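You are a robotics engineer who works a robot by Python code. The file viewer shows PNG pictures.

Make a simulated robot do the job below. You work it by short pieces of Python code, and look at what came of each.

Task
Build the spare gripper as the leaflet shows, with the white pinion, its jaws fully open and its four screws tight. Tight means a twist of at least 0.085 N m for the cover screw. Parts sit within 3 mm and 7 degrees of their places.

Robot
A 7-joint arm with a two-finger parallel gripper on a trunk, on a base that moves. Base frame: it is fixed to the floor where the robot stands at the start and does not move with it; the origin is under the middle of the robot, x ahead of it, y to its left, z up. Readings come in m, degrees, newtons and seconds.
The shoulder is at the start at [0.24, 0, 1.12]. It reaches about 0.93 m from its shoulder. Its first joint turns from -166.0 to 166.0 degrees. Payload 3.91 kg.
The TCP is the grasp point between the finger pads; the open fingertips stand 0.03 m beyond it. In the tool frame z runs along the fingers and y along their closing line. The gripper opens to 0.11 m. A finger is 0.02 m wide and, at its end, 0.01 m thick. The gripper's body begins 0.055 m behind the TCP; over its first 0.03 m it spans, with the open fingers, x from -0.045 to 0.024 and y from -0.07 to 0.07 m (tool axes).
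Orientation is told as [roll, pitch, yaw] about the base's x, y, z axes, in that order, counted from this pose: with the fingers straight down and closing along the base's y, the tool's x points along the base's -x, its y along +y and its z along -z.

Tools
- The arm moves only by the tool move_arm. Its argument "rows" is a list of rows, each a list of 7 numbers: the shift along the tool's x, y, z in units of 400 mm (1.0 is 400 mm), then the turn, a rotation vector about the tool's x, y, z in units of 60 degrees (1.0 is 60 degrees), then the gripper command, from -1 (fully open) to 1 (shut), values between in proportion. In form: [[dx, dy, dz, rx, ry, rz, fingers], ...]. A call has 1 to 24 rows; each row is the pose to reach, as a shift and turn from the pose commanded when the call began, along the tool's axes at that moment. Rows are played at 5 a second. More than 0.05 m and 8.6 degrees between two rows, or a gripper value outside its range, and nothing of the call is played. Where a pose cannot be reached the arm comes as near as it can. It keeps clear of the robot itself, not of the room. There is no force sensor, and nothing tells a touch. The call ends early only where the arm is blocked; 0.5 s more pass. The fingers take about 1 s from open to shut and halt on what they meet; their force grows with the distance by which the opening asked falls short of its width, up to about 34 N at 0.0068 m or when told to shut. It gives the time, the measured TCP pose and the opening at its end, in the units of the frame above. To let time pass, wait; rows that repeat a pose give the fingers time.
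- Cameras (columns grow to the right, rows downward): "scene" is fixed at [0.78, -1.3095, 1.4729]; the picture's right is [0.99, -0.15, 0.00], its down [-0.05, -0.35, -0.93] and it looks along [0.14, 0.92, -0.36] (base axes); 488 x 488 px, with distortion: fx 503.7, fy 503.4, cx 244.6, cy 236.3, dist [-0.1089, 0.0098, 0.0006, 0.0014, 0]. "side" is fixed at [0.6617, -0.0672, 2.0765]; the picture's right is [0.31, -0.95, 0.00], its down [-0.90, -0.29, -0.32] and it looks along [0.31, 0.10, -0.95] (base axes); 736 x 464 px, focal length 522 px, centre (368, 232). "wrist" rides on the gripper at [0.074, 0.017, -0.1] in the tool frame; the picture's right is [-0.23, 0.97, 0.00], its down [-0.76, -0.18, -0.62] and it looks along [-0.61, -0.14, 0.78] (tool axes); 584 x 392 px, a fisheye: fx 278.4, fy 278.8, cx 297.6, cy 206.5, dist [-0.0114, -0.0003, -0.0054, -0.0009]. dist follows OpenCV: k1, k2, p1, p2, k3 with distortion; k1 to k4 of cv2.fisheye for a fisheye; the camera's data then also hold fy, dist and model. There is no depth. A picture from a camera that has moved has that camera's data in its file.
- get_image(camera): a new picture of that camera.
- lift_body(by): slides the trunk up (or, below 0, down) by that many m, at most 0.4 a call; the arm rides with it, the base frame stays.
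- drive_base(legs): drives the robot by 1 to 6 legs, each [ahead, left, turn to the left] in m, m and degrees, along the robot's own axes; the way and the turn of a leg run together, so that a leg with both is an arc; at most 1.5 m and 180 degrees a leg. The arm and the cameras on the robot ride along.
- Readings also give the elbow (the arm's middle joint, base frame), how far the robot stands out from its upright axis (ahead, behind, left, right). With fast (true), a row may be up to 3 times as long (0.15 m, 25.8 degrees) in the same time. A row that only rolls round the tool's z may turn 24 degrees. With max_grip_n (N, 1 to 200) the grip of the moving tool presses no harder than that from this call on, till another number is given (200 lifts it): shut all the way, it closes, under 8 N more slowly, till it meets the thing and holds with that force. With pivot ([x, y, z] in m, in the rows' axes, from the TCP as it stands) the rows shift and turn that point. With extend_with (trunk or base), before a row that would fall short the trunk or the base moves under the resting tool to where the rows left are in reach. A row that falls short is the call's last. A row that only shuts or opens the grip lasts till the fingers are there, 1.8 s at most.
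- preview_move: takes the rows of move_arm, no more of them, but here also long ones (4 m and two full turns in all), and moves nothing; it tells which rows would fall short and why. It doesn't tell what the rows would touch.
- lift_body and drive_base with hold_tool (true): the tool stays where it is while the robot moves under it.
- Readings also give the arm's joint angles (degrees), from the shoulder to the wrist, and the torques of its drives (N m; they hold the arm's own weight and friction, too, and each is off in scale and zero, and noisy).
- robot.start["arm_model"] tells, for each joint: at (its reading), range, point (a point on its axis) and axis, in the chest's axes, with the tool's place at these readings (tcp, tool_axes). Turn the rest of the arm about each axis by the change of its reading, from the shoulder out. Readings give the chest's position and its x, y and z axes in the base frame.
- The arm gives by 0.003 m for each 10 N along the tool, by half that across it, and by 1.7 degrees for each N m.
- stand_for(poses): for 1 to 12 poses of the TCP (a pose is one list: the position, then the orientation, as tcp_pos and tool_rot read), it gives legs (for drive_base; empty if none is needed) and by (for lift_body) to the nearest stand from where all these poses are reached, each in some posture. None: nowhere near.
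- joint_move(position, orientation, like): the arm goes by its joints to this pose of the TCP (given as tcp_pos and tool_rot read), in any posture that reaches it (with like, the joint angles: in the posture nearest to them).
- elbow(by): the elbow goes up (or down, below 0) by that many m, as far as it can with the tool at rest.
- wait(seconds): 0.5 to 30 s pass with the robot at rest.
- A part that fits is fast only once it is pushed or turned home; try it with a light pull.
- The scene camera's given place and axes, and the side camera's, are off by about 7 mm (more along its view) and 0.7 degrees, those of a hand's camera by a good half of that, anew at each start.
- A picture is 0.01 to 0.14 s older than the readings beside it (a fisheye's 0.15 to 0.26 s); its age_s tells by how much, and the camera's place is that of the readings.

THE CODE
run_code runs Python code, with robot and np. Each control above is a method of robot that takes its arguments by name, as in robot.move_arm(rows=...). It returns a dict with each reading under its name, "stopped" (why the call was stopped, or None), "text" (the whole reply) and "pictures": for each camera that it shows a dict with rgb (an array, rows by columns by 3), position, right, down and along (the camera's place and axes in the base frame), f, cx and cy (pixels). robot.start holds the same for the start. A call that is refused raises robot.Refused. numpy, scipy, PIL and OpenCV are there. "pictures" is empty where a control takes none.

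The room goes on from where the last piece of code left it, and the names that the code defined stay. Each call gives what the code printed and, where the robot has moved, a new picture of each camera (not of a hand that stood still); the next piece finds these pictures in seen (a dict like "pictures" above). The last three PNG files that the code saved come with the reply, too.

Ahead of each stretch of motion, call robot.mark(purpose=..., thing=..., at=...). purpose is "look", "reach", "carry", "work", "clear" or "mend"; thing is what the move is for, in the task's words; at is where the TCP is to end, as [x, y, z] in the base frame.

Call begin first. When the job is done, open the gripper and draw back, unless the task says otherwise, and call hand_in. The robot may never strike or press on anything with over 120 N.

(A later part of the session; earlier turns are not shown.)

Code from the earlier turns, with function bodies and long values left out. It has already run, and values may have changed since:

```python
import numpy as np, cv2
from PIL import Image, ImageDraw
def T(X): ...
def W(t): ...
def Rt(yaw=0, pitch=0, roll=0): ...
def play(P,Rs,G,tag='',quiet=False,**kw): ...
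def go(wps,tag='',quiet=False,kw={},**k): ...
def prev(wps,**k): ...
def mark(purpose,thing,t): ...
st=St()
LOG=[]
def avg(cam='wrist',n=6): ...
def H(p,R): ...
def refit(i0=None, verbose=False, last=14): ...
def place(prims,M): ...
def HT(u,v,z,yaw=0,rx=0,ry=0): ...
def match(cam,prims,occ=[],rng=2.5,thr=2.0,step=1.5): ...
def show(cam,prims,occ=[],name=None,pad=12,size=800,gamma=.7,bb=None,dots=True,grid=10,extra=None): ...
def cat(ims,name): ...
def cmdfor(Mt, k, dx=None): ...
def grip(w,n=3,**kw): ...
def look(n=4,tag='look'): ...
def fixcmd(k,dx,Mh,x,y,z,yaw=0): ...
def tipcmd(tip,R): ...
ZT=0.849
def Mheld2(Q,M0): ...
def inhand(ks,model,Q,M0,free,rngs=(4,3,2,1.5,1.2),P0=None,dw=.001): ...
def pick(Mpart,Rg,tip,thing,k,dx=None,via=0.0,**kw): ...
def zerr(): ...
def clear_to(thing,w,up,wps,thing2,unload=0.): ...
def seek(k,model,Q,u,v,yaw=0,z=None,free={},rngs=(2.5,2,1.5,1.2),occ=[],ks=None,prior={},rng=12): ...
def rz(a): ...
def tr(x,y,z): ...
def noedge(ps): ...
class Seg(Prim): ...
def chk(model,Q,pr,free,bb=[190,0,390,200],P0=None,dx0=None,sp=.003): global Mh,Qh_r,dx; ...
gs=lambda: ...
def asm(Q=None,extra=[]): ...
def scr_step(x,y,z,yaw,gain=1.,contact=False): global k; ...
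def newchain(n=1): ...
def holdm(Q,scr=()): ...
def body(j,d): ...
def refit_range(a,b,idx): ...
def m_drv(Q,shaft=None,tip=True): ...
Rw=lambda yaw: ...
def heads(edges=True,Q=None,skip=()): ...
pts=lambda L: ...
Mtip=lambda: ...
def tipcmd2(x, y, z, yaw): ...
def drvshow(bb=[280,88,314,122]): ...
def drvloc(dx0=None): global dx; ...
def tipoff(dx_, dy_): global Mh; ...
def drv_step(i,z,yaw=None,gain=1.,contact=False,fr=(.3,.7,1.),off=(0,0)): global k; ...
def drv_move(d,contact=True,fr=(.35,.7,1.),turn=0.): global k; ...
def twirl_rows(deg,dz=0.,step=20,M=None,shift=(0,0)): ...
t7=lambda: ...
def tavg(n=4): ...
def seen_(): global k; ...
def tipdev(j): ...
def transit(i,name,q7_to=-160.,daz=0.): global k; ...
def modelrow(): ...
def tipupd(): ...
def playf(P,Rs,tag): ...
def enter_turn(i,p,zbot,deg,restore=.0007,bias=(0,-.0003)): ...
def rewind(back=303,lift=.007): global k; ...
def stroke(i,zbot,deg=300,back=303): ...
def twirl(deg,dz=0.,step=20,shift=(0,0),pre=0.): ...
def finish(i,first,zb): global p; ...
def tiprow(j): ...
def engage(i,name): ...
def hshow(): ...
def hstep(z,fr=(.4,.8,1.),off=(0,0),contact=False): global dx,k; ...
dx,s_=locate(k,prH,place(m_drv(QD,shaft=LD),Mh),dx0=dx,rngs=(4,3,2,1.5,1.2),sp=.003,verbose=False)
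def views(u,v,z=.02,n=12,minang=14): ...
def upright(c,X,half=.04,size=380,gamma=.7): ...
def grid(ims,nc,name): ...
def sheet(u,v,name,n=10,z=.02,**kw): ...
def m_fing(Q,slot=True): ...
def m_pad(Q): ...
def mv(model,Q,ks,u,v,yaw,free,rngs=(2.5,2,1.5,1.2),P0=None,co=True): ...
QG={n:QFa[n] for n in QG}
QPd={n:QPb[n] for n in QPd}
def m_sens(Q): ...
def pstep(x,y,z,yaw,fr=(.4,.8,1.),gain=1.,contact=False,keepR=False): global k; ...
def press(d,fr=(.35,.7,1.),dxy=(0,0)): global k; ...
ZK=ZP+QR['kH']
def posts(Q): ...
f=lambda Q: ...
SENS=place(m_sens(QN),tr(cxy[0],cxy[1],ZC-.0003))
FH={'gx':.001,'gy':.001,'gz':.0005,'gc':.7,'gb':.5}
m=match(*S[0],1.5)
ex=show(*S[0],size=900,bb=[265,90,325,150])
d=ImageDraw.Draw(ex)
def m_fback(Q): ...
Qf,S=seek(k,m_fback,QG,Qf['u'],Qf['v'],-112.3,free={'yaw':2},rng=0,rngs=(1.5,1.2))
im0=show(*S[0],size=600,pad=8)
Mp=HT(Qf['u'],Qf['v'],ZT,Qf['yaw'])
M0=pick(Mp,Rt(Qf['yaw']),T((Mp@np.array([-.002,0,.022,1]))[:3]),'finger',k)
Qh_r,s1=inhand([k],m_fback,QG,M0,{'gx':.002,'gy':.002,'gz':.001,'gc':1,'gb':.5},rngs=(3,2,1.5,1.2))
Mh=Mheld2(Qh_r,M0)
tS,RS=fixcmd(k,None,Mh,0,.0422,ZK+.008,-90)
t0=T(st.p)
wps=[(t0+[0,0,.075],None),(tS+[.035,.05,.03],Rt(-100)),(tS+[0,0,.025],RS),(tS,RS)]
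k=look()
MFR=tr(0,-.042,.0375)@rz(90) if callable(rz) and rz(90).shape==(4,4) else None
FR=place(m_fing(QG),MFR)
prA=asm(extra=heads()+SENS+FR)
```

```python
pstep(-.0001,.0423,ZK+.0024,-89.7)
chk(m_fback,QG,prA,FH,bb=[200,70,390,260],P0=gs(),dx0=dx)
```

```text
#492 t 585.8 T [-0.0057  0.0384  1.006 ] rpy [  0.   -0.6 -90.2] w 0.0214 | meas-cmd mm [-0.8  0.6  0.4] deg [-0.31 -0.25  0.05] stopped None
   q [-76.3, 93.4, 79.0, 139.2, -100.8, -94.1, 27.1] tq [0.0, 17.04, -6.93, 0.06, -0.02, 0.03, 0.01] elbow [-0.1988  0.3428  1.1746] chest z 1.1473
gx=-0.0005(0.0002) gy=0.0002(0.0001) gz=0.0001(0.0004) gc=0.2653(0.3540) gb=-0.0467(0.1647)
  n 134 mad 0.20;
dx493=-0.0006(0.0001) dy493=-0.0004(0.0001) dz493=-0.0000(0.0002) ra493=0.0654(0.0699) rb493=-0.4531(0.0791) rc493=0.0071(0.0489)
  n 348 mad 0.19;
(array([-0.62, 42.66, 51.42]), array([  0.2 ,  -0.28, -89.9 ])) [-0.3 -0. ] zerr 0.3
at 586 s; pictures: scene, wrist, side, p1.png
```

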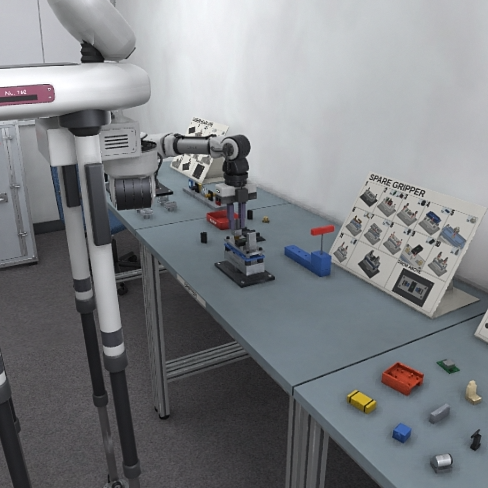

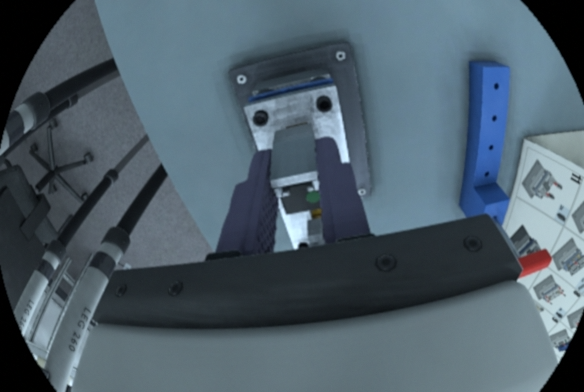

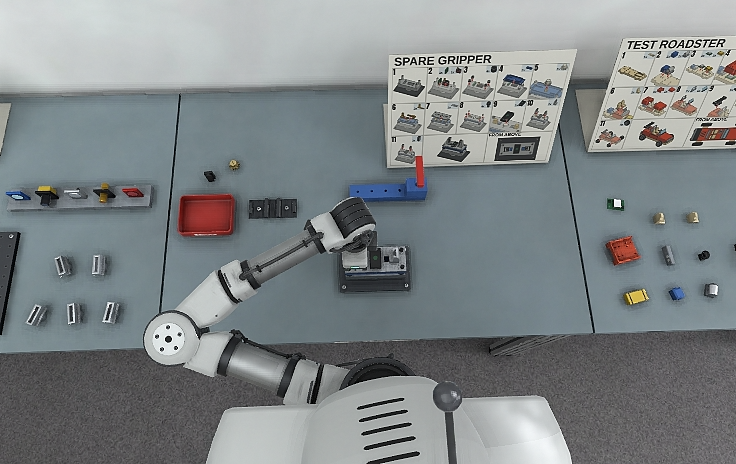

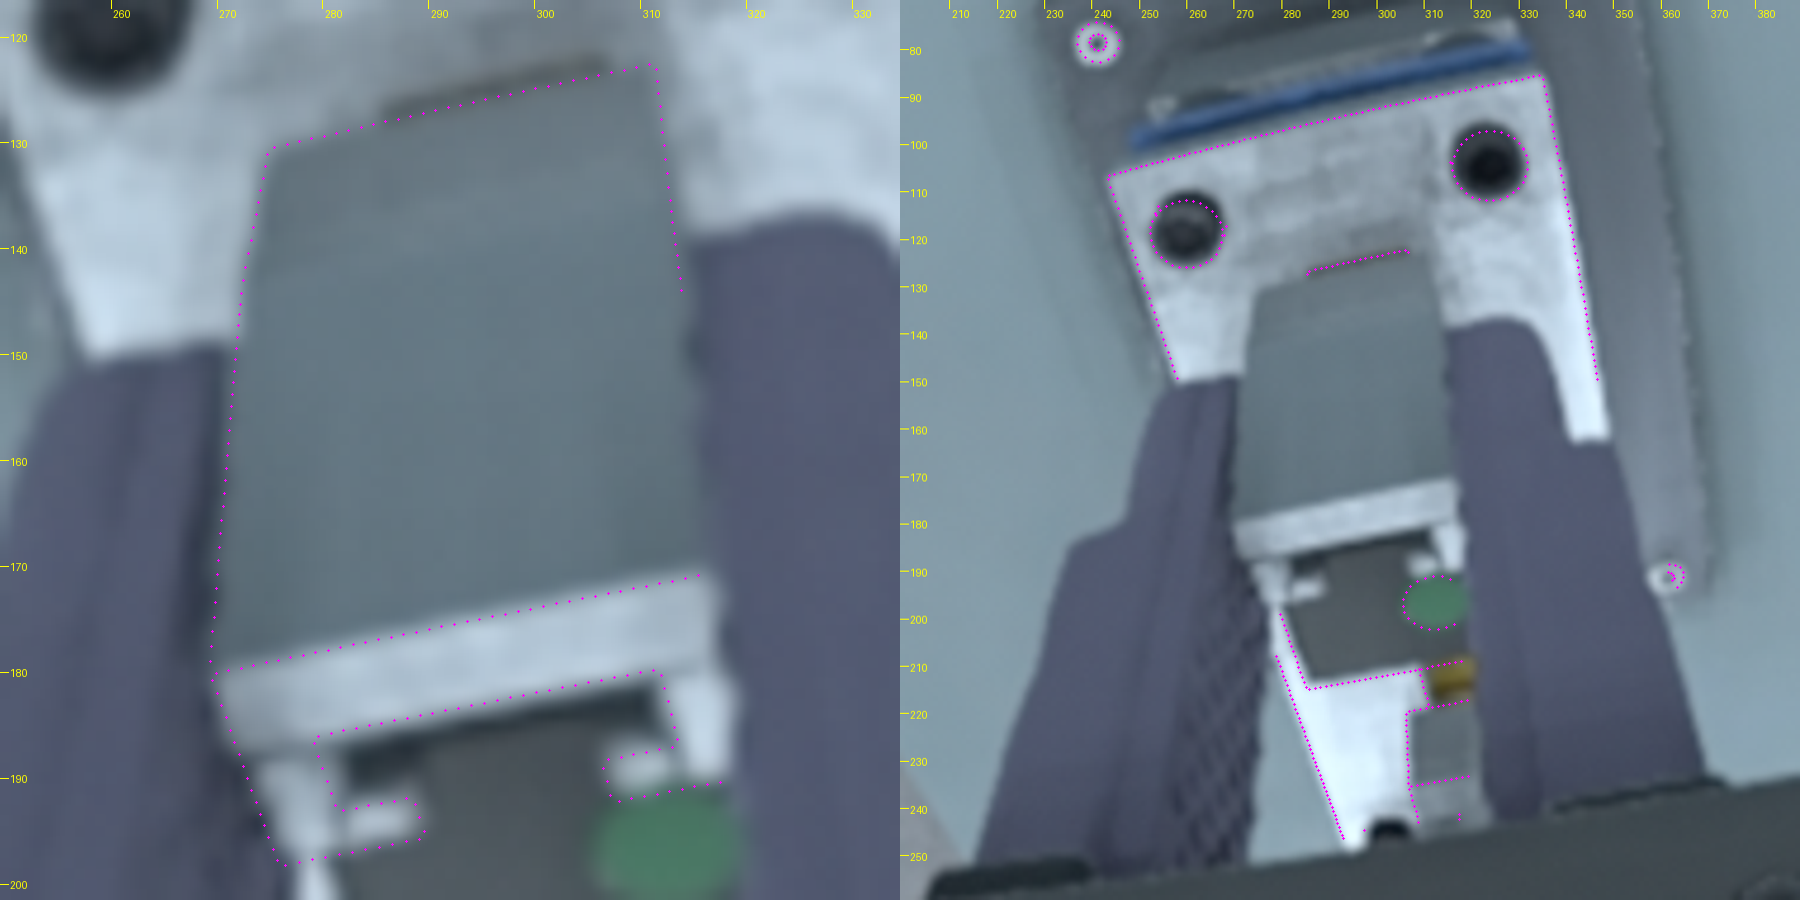

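```python
mark('work','finger',T(st.p)+[0,0,-.014])
t0=T(st.p); c=np.array([.0003,-.0001,0])
play([W(t0+c+[0,0,-z]) for z in (.002,.0045,.0075)],[st.R]*3,[st.g]*3,'insert'); LOG[-1]['contact']=True; print(zerr())
if zerr()<.0033:
    play([W(t0+c+[0,0,-z]) for z in (.011,.0145,.0175,.0195,.0205)],[st.R]*5,[st.g]*5,'insert'); LOG[-1]['contact']=True
k=look(); LOG[-1]['contact']=True
chk(m_fback,QG,prA,FH,bb=[200,70,390,260],P0=gs(),dx0=dx+np.array([0,0,zerr(),0,0,0]))
```

```text
#494 t 587.2 T [-0.0051  0.0371  0.9991] rpy [  0.   -0.6 -90.2] w 0.0214 | meas-cmd mm [-0.5 -0.6  1. ] deg [-0.31 -0.25  0.05] stopped None
   q [-76.5, 92.8, 79.9, 139.4, -99.7, -93.7, 27.2] tq [-0.67, 16.56, -5.36, 0.14, -0.04, -0.59, 0.01] elbow [-0.2     0.3441  1.1717] chest z 1.1473
0.0012322998717143596
#495 t 588.4 T [-0.0049  0.0381  0.9922] rpy [  0.   -0.6 -90.2] w 0.0214 | meas-cmd mm [-0.3  0.4  7.1] deg [-0.31 -0.25  0.05] stopped None
   q [-76.4, 91.4, 82.9, 139.7, -96.5, -92.8, 27.3] tq [-0.03, 13.58, -1.21, -0.4, 0.44, -0.45, -0.01] elbow [-0.2009  0.3429  1.1702] chest z 1.1583
gx=-0.0008(0.0002) gy=0.0002(0.0001) gz=-0.0001(0.0004) gc=0.6063(0.3527) gb=0.3989(0.2044)
  n 137 mad 0.21;
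dx496=-0.0005(0.0001) dy496=-0.0002(0.0001) dz496=0.0071(0.0001) ra496=-0.2123(0.0692) rb496=-0.7093(0.0780) rc496=0.0347(0.0511)
  n 351 mad 0.20;
(array([-0.03, 42.78, 37.86]), array([  0.45,  -0.11, -89.53])) [ 0.3 -2.3] zerr 7.4
at 589 s; pictures: scene, wrist, side, p1.png
```

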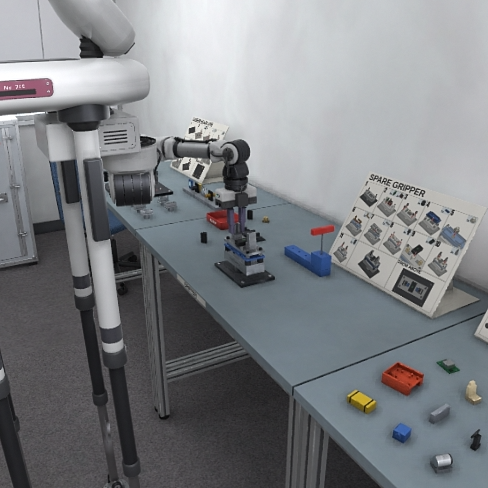

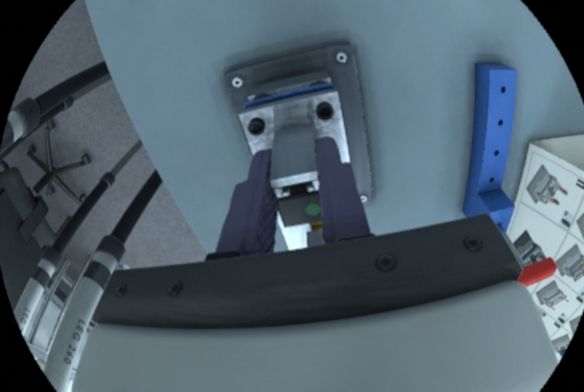

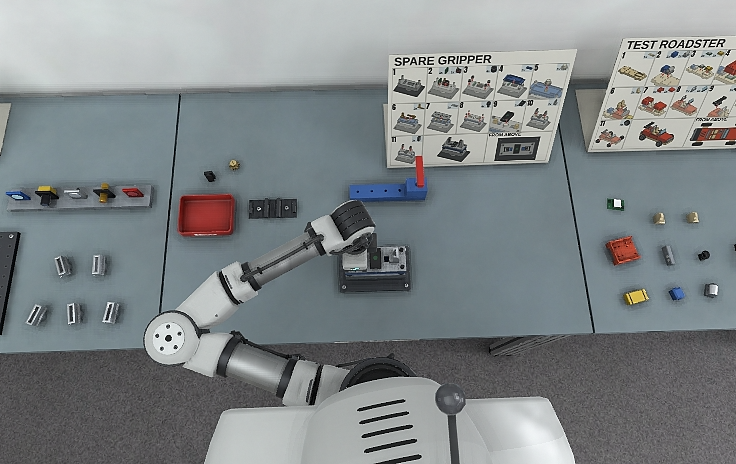

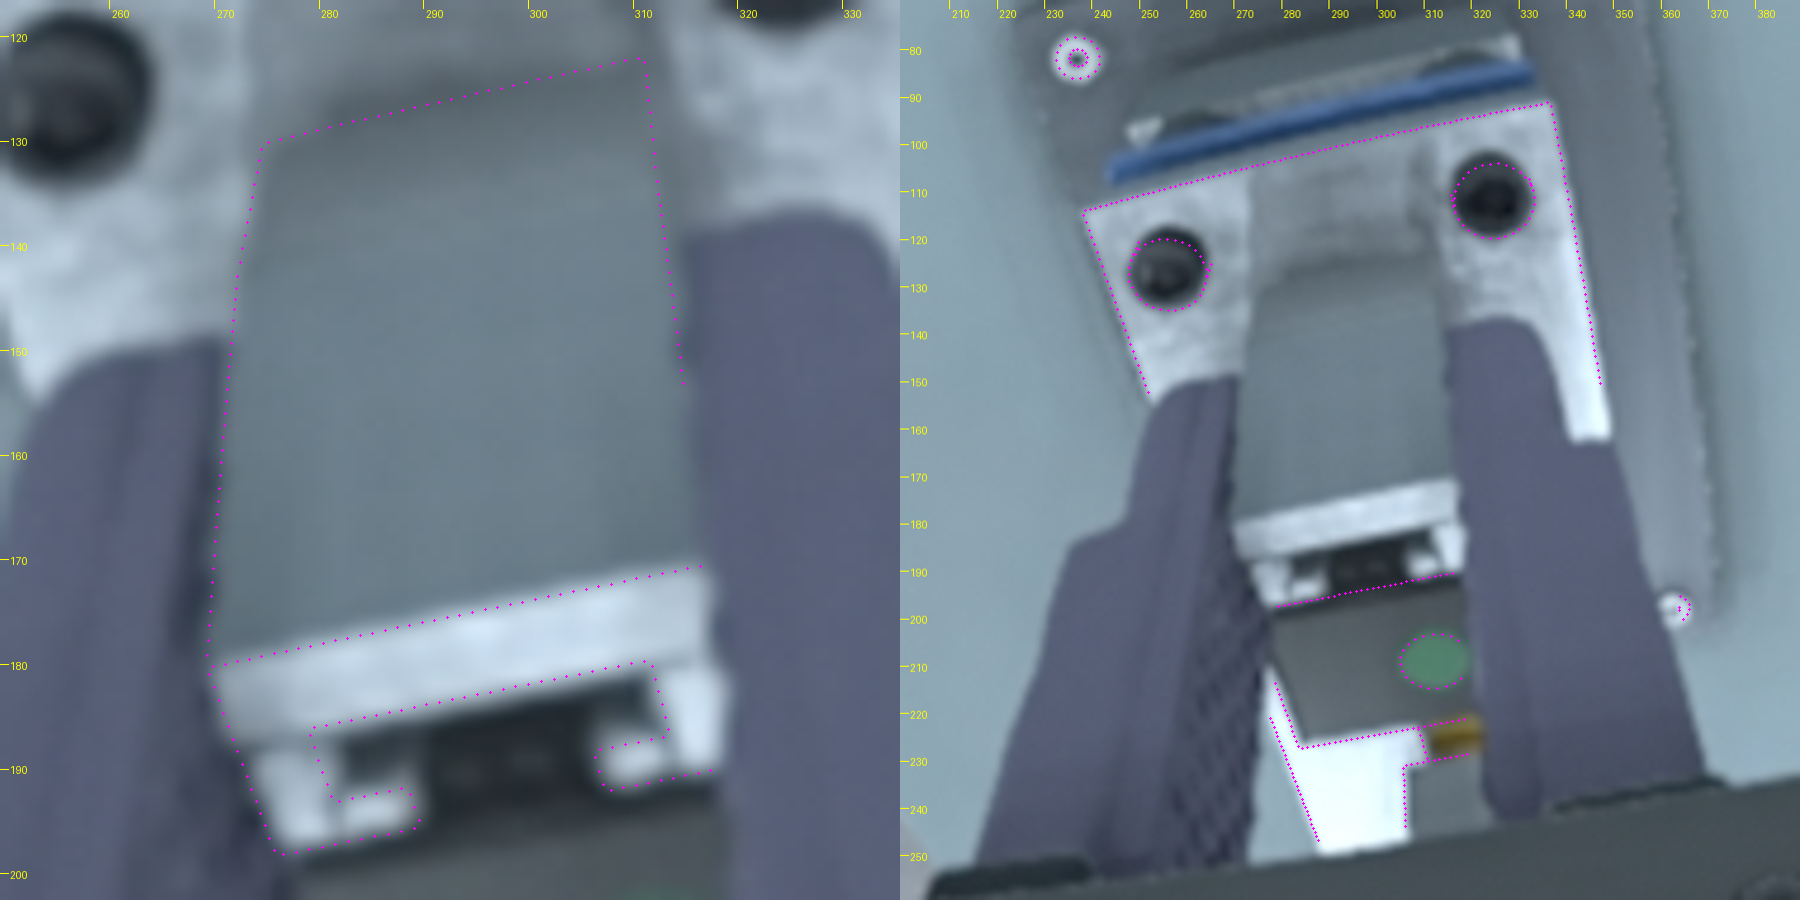

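```python
t0=T(st.p); Mp=HT(-.007,.266,ZT,-140); hv=T((Mp@np.array([.0105,0,0,1]))[:3])
wps=[((-.005,.13,1.045),Rt(-110),.036),((hv[0],hv[1],.985),Rt(-140),.036),((hv[0],hv[1],.945),Rt(-140),.036)]
prev([(t0+[0,0,.05],None)]+wps,blend=.02)
```

```text
12 rows; every row is in reach
at 589 s; pictures: scene, wrist, side
```

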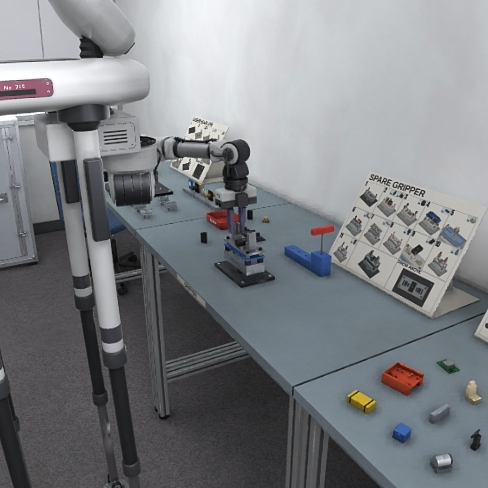

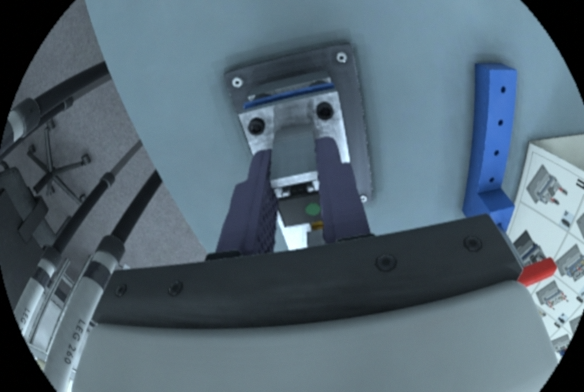

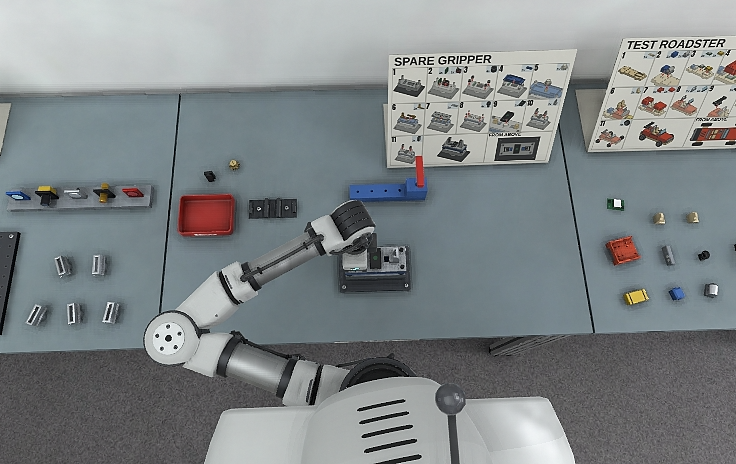

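```python
clear_to('finger',.036,.05,wps,'pad',unload=.0065); k=look(); refit()
Qf,S=seek(k,m_pad,QPd,-.007,.266,-140,free={'yaw':4})
cat([show(*S[0],size=800,pad=8,gamma=.55),show(*S[0],size=800,pad=8,dots=False,gamma=.55)],'p1.png')
```

```text
#498 t 592.6 T [-0.0155  0.2617  0.9434] rpy [   0.2    0.3 -140.1] w 0.0362 | meas-cmd mm [-0.5  2.5 -1.6] deg [ 0.04 -0.36 -0.1 ] stopped None
   q [-103.0, 83.0, 87.6, 124.9, -85.5, -95.7, 119.0] tq [1.24, 19.07, -7.78, 1.64, 0.07, 0.17, -0.05] elbow [-0.3629  0.3568  1.1157] chest z 1.1578
coarse [1.5 3.5]
u=-0.0086(0.0001) v=0.2639(0.0001) yaw=-140.5991(0.5929)
  n 123 mad 0.31;
at 593 s; pictures: scene, wrist, side, p1.png
```

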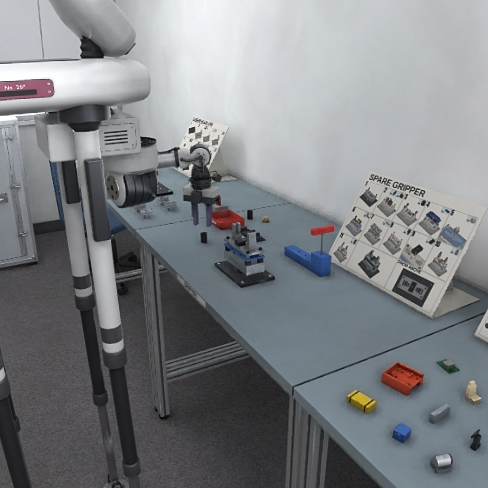

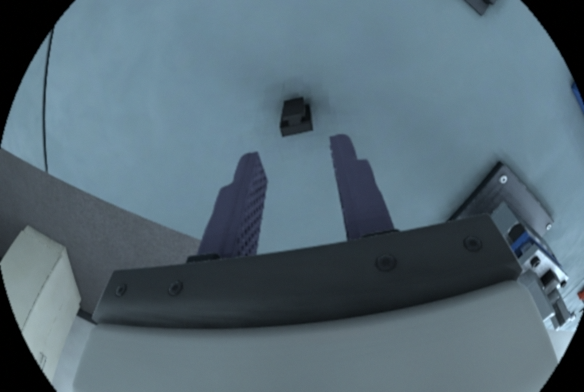

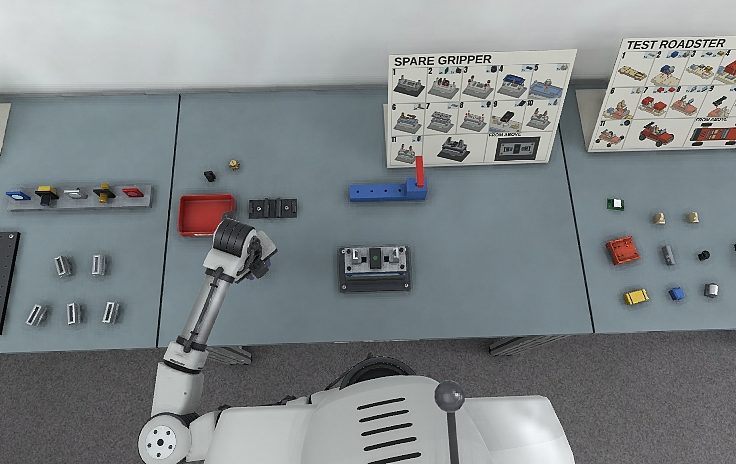

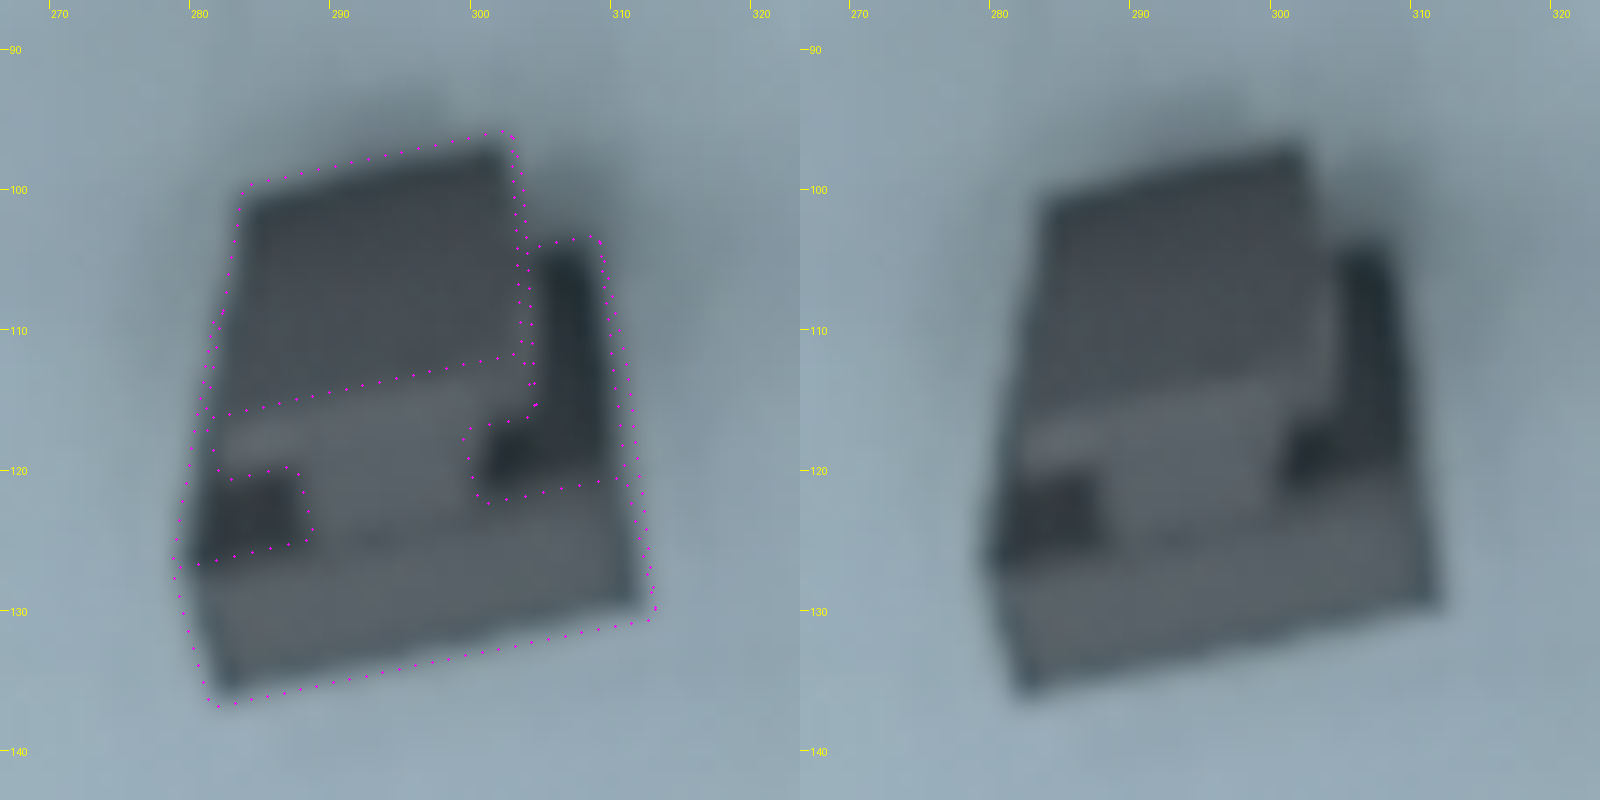

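```python
def pad_down(Qf,psi):
    global k,M0,Mh,Qh_r
    Mp=HT(Qf['u'],Qf['v'],ZT,Qf['yaw']); Rg=Rt(psi)
    tg=tipcmd(T((Mp@np.array([.0102,0,.013,1]))[:3]),Rg); Mg=H(W(tg),Rg); t,R=cmdfor(Mg,k,None); mark('reach','pad',t)
    go([(t,R)],'down',acc=.008,blend=.01); k=len(LOG)-1; avg(n=4); M0=np.linalg.inv(Mg)@Mp
    Qh_r,s1=inhand([k],m_pad,QPd,M0,{'gx':.002,'gy':.002,'gz':.0007,'gc':1},rngs=(4,3,2,1.5,1.2)); Mh=Mheld2(Qh_r,M0)
    cat([show(*s1[0],size=800,pad=20,gamma=.55),show(*s1[0],size=800,pad=20,dots=False,gamma=.55)],'p1.png'); print(np.round(Mh[:3,3]*1000,2))
kS=k; pad_down(Qf,Qf['yaw'])
```

```text
#500 t 594.4 T [-0.0163  0.259   0.891 ] rpy [  -0.3    0.1 -140.5] w 0.0362 | meas-cmd mm [ 0.1  1.5 -1. ] deg [0.3  0.11 0.1 ] stopped None
   q [-103.5, 79.3, 95.0, 124.4, -78.2, -92.2, 119.8] tq [0.47, 18.47, -7.79, 2.29, 0.08, 0.14, -0.05] elbow [-0.3651  0.3536  1.0922] chest z 1.1613
gx=0.0000(0.0002) gy=0.0005(0.0001) gz=-0.0016(0.0003) gc=0.3309(0.3453)
  n 175 mad 0.21;
[10.19  0.54 44.62]
at 594 s; pictures: scene, wrist, side, p1.png
```

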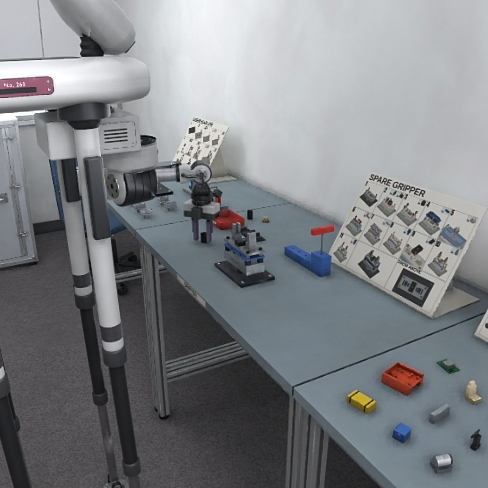

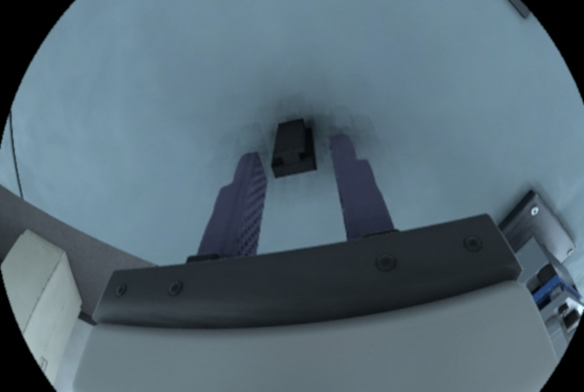

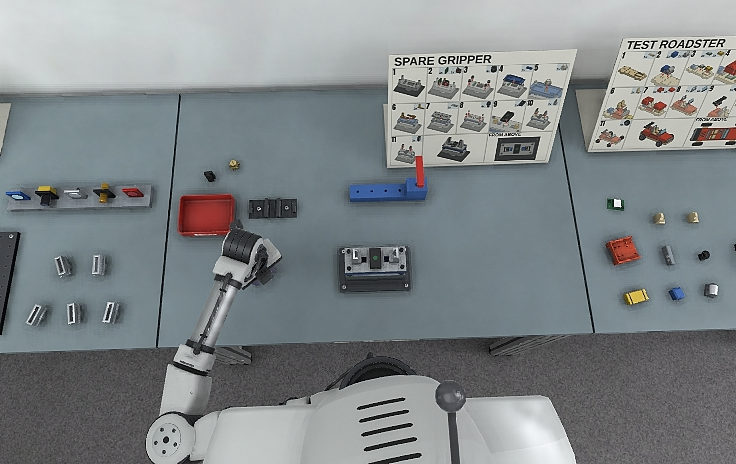

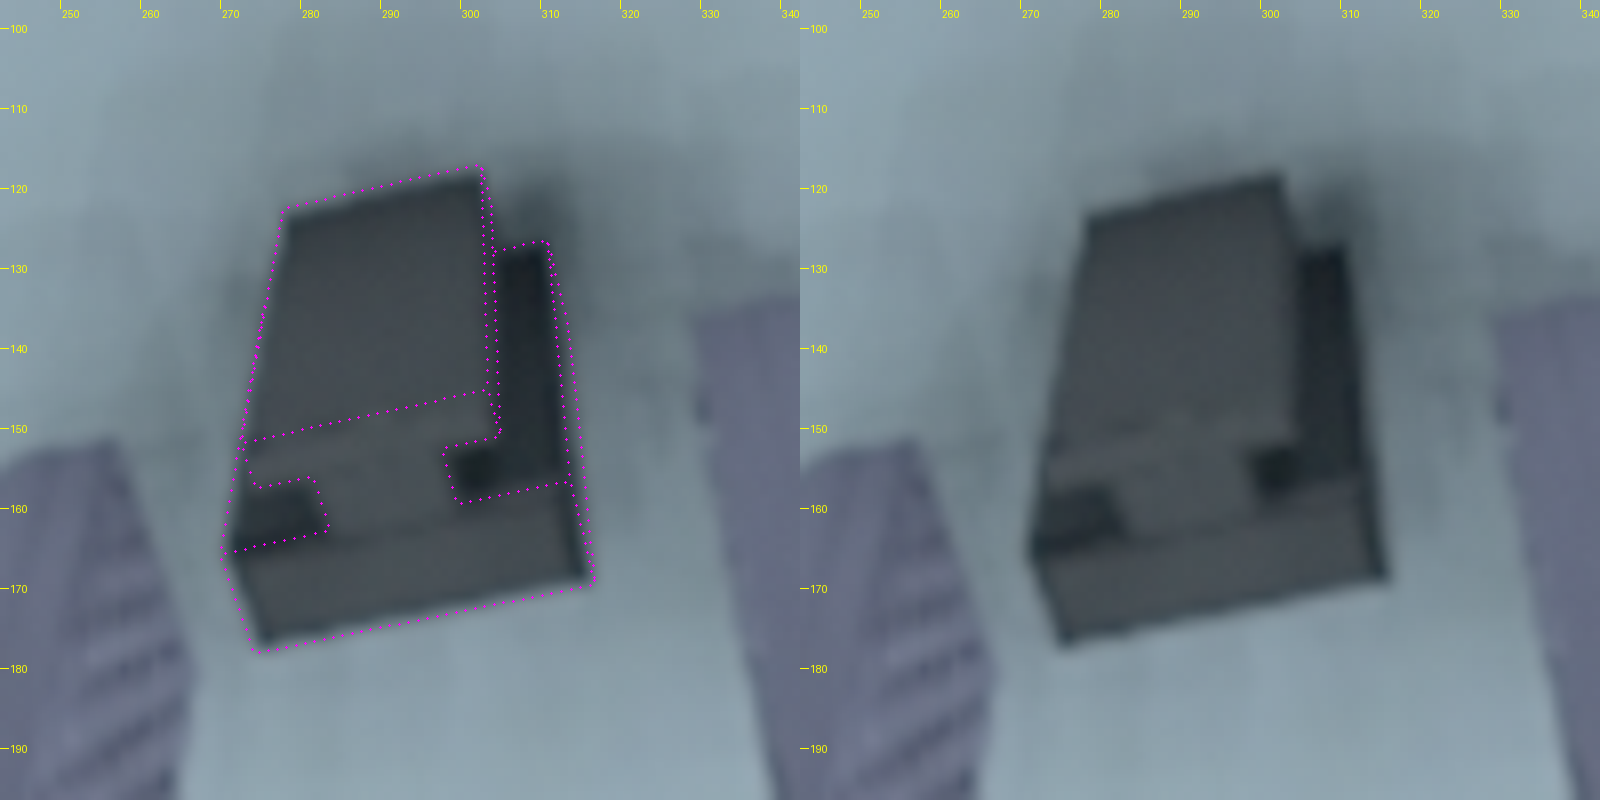

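```python
kO=k; grip(None,1); LOG[-1]['contact']=True; k=len(LOG)-1; avg(n=4)
ksP=[57,139,20,18,168,100,382,487,489,kS,kO]
QPd['dw_']=.010
QPb2,S=mv(m_pad,QPd,ksP,-.0075,.265,-140.3,{'yaw':2,**{n:.0007 for n in QPd if n!='dw_'}})
grid([show(*s,size=320,pad=5,grid=0,gamma=.55).resize((320,320)) for s in S],6,'p2.png')
QPd={n:QPb2[n] for n in QPd}
Qh_r,s1=inhand([k],m_pad,QPd,M0,{'gx':.002,'gy':.002,'gz':.0007,'gc':1,'gb':.7},rngs=(3,2,1.5,1.2)); Mh=Mheld2(Qh_r,M0)
cat([show(*s1[0],size=800,pad=20,gamma=.55),show(*s1[0],size=800,pad=20,dots=False,gamma=.55)],'p1.png'); print(np.round(Mh[:3,3]*1000,2))
```

```text
#501 t 595.2 T [-0.0163  0.259   0.891 ] rpy [  -0.3    0.1 -140.5] w 0.0189 | meas-cmd mm [ 0.1  1.5 -1. ] deg [0.3  0.11 0.1 ] stopped None
   q [-103.5, 79.3, 95.0, 124.4, -78.2, -92.2, 119.8] tq [0.61, 18.66, -7.65, 1.74, 0.05, 0.1, 0.02] elbow [-0.3651  0.3536  1.0922] chest z 1.1613
yaw=-140.2920(0.1908) dt=0.0069(0.0001) dh_=0.0351(0.0001) dn=0.0037(0.0001) dnw=0.0036(0.0001) dht=0.0026(0.0001) dm=0.0071(0.0000) a57=0.0014(0.0001) b57=0.0007(0.0001) a139=0.0002(0.0002) b139=0.0020(0.0001) a20=0.0011(0.0001) b20=0.0000(0.0003) a18=0.0043(0.0001) b18=0.0029(0.0002) a168=0.0020(0.0002) b168=0.0016(0.0005) a100=0.0031(0.0001) b100=0.0019(0.0003) a382=0.0035(0.0002) b382=-0.0005(0.0004) a487=0.0002(0.0002) b487=0.0003(0.0001) a489=0.0019(0.0002) b489=0.0000(0.0001) a499=-0.0010(0.0001) b499=-0.0010(0.0001) a500=0.0002(0.0001) b500=-0.0012(0.0000)
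  n 170 mad 0.20;  n 118 mad 0.10;  n 85 mad 0.20;  n 68 mad 0.20;  n 78 mad 0.19;  n 71 mad 0.21;  n 54 mad 0.15;  n 109 mad 0.11;  n 162 mad 0.10;  n 122 mad 0.21;  n 175 mad 0.29;
gx=-0.0014(0.0002) gy=0.0001(0.0001) gz=0.0009(0.0004) gc=0.4391(0.4080) gb=-0.0730(0.2330)
  n 140 mad 0.18;
[11.6   0.1  42.11]
at 595 s; pictures: scene, wrist, side, p2.png, p1.png
```

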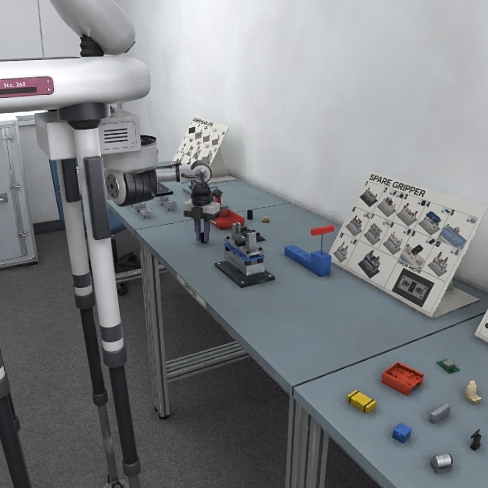

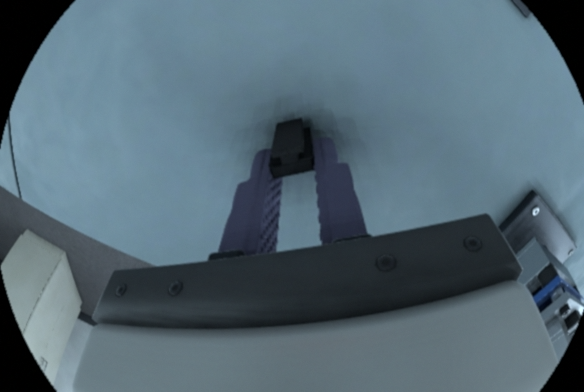

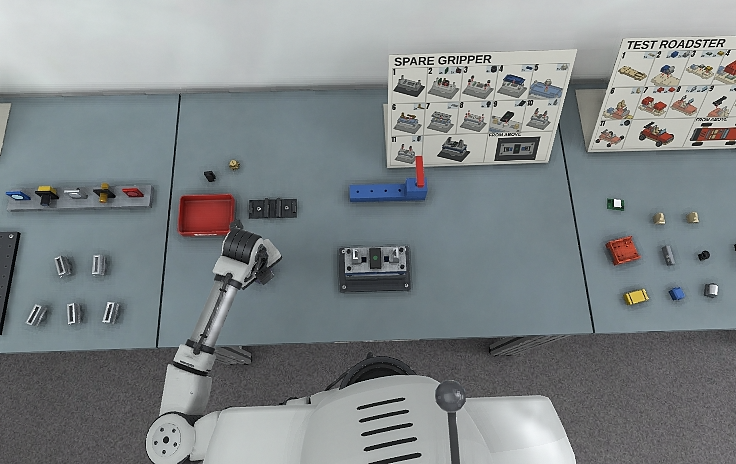

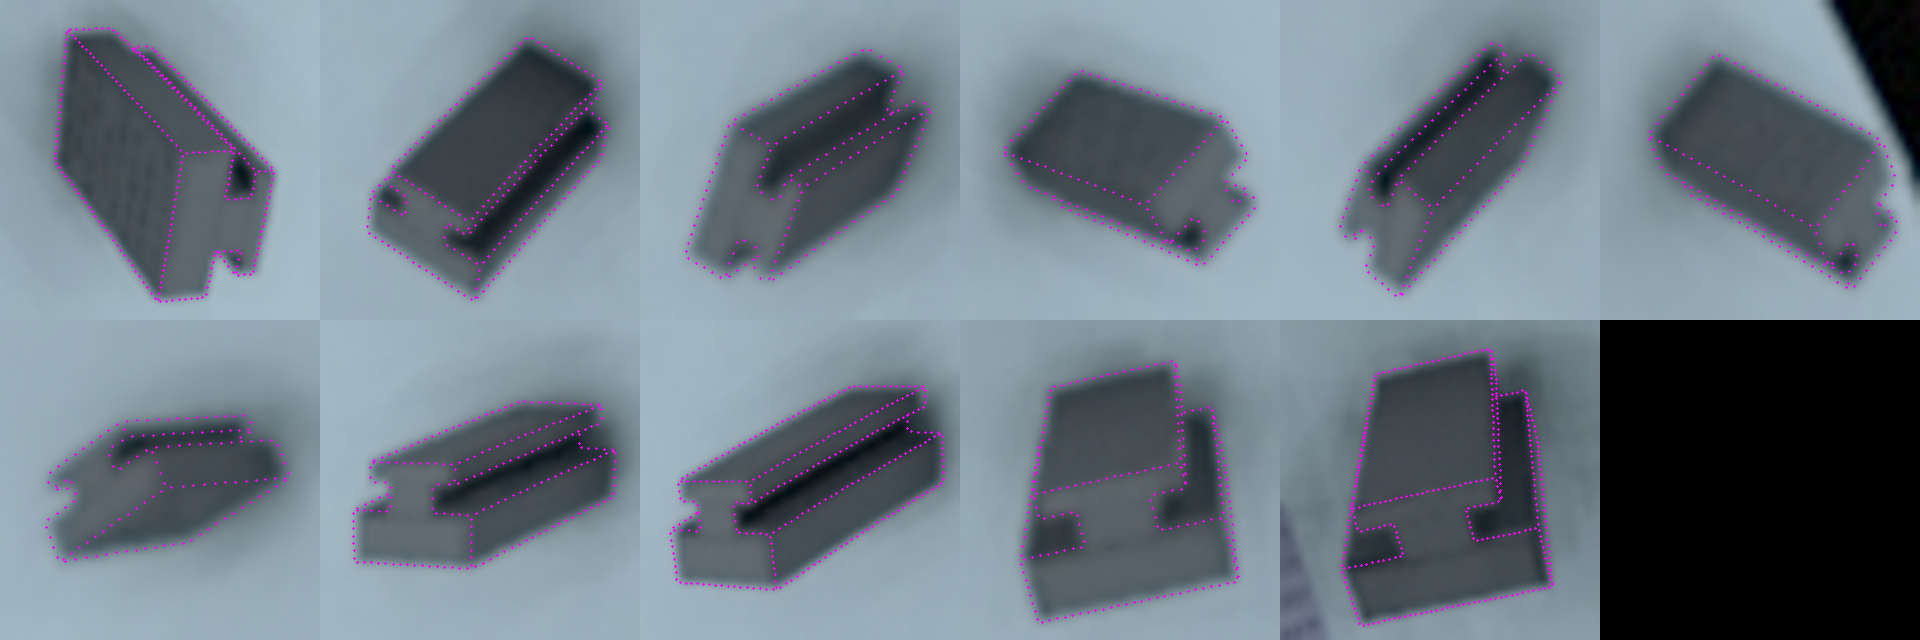

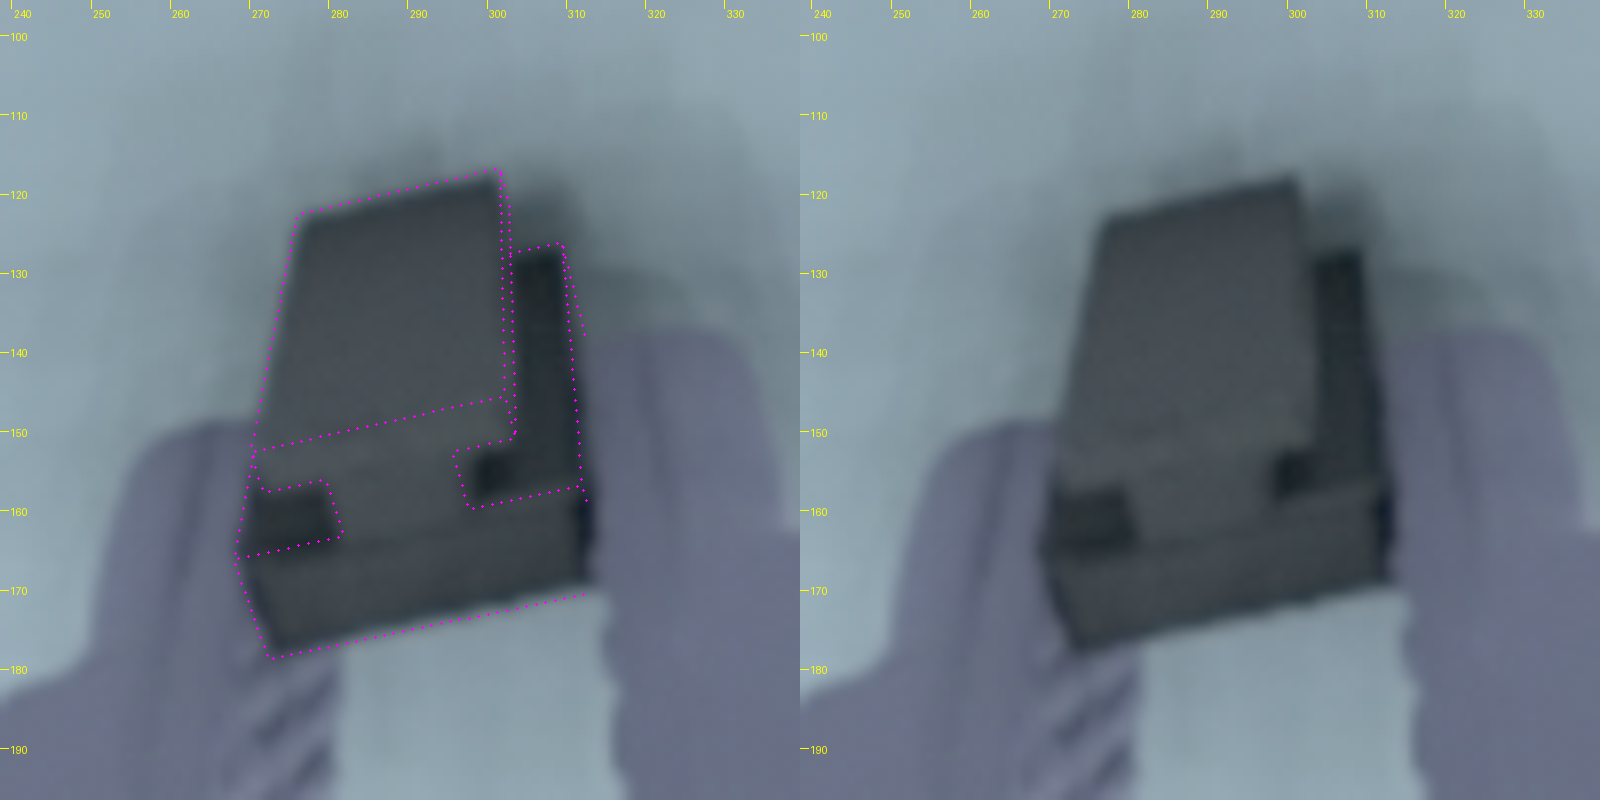

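```python
Qh_r,s1=inhand([k],m_pad,QPd,M0,{'gx':.002,'gy':.002,'gz':.0003,'gc':.4,'gb':.4},rngs=(2,1.5,1.2),P0=gs()); Mh=Mheld2(Qh_r,M0); print(np.round(Mh[:3,3]*1000,2))
ZF=.0376+QG['fh']; XP=.00395
tS,RS=fixcmd(k,None,Mh,0,.0424-XP,ZF+.008,-90); t0=T(st.p); print(tS)
wps=[(t0+[0,0,.07],None),(tS+[0,.09,.02],Rt(-105)),(tS+[0,0,.02],RS),(tS,RS)]
prev(wps,blend=.035)
mark('carry','pad',tS); go(wps,'carry',blend=.035); k=look(); refit()
MFL=tr(0,.0424,.0376)@rz(-90)
FHp={'gx':.001,'gy':.001,'gz':.0003,'gc':.4,'gb':.4}
prA=asm(extra=heads()+SENS+FR+place(m_fback(QG),MFL))
chk(m_pad,QPd,prA,FHp,bb=[220,50,370,200],P0=gs())
```

```text
gx=-0.0012(0.0001) gy=-0.0000(0.0001) gz=0.0003(0.0003) gc=-0.0041(0.2917) gb=0.1628(0.1882)
  n 154 mad 0.23;
[11.39 -0.05 42.7 ]
[-0.0044  0.0203  1.0379]
12 rows; every row is in reach
#502 t 598.0 T [-0.0051  0.0214  1.0395] rpy [ -0.1   0.  -90. ] w 0.0189 | meas-cmd mm [-0.7  1.1  1.6] deg [0.16 0.1  0.08] stopped None
   q [-74.2, 101.0, 78.2, 138.4, -106.2, -89.5, 25.3] tq [-0.11, 15.73, -6.34, -0.81, 0.07, 0.16, -0.01] elbow [-0.1885  0.3331  1.2364] chest z 1.1614
gx=-0.0012(0.0001) gy=-0.0001(0.0001) gz=0.0004(0.0003) gc=-0.2778(0.3026) gb=0.1898(0.1907)
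  n 166 mad 0.29;
coarse [-0.5  1.5]
dx503=0.0000(0.0001) dy503=0.0002(0.0001) dz503=-0.0006(0.0001) ra503=0.3377(0.0498) rb503=-0.2139(0.0585) rc503=-0.1755(0.0427)
  n 505 mad 0.20;
(array([ 0.31, 39.08, 92.39]), array([  0.16,   0.39, -90.42])) [ 0.4 -0.4] zerr 1.0
at 599 s; pictures: scene, wrist, side, p1.png
```

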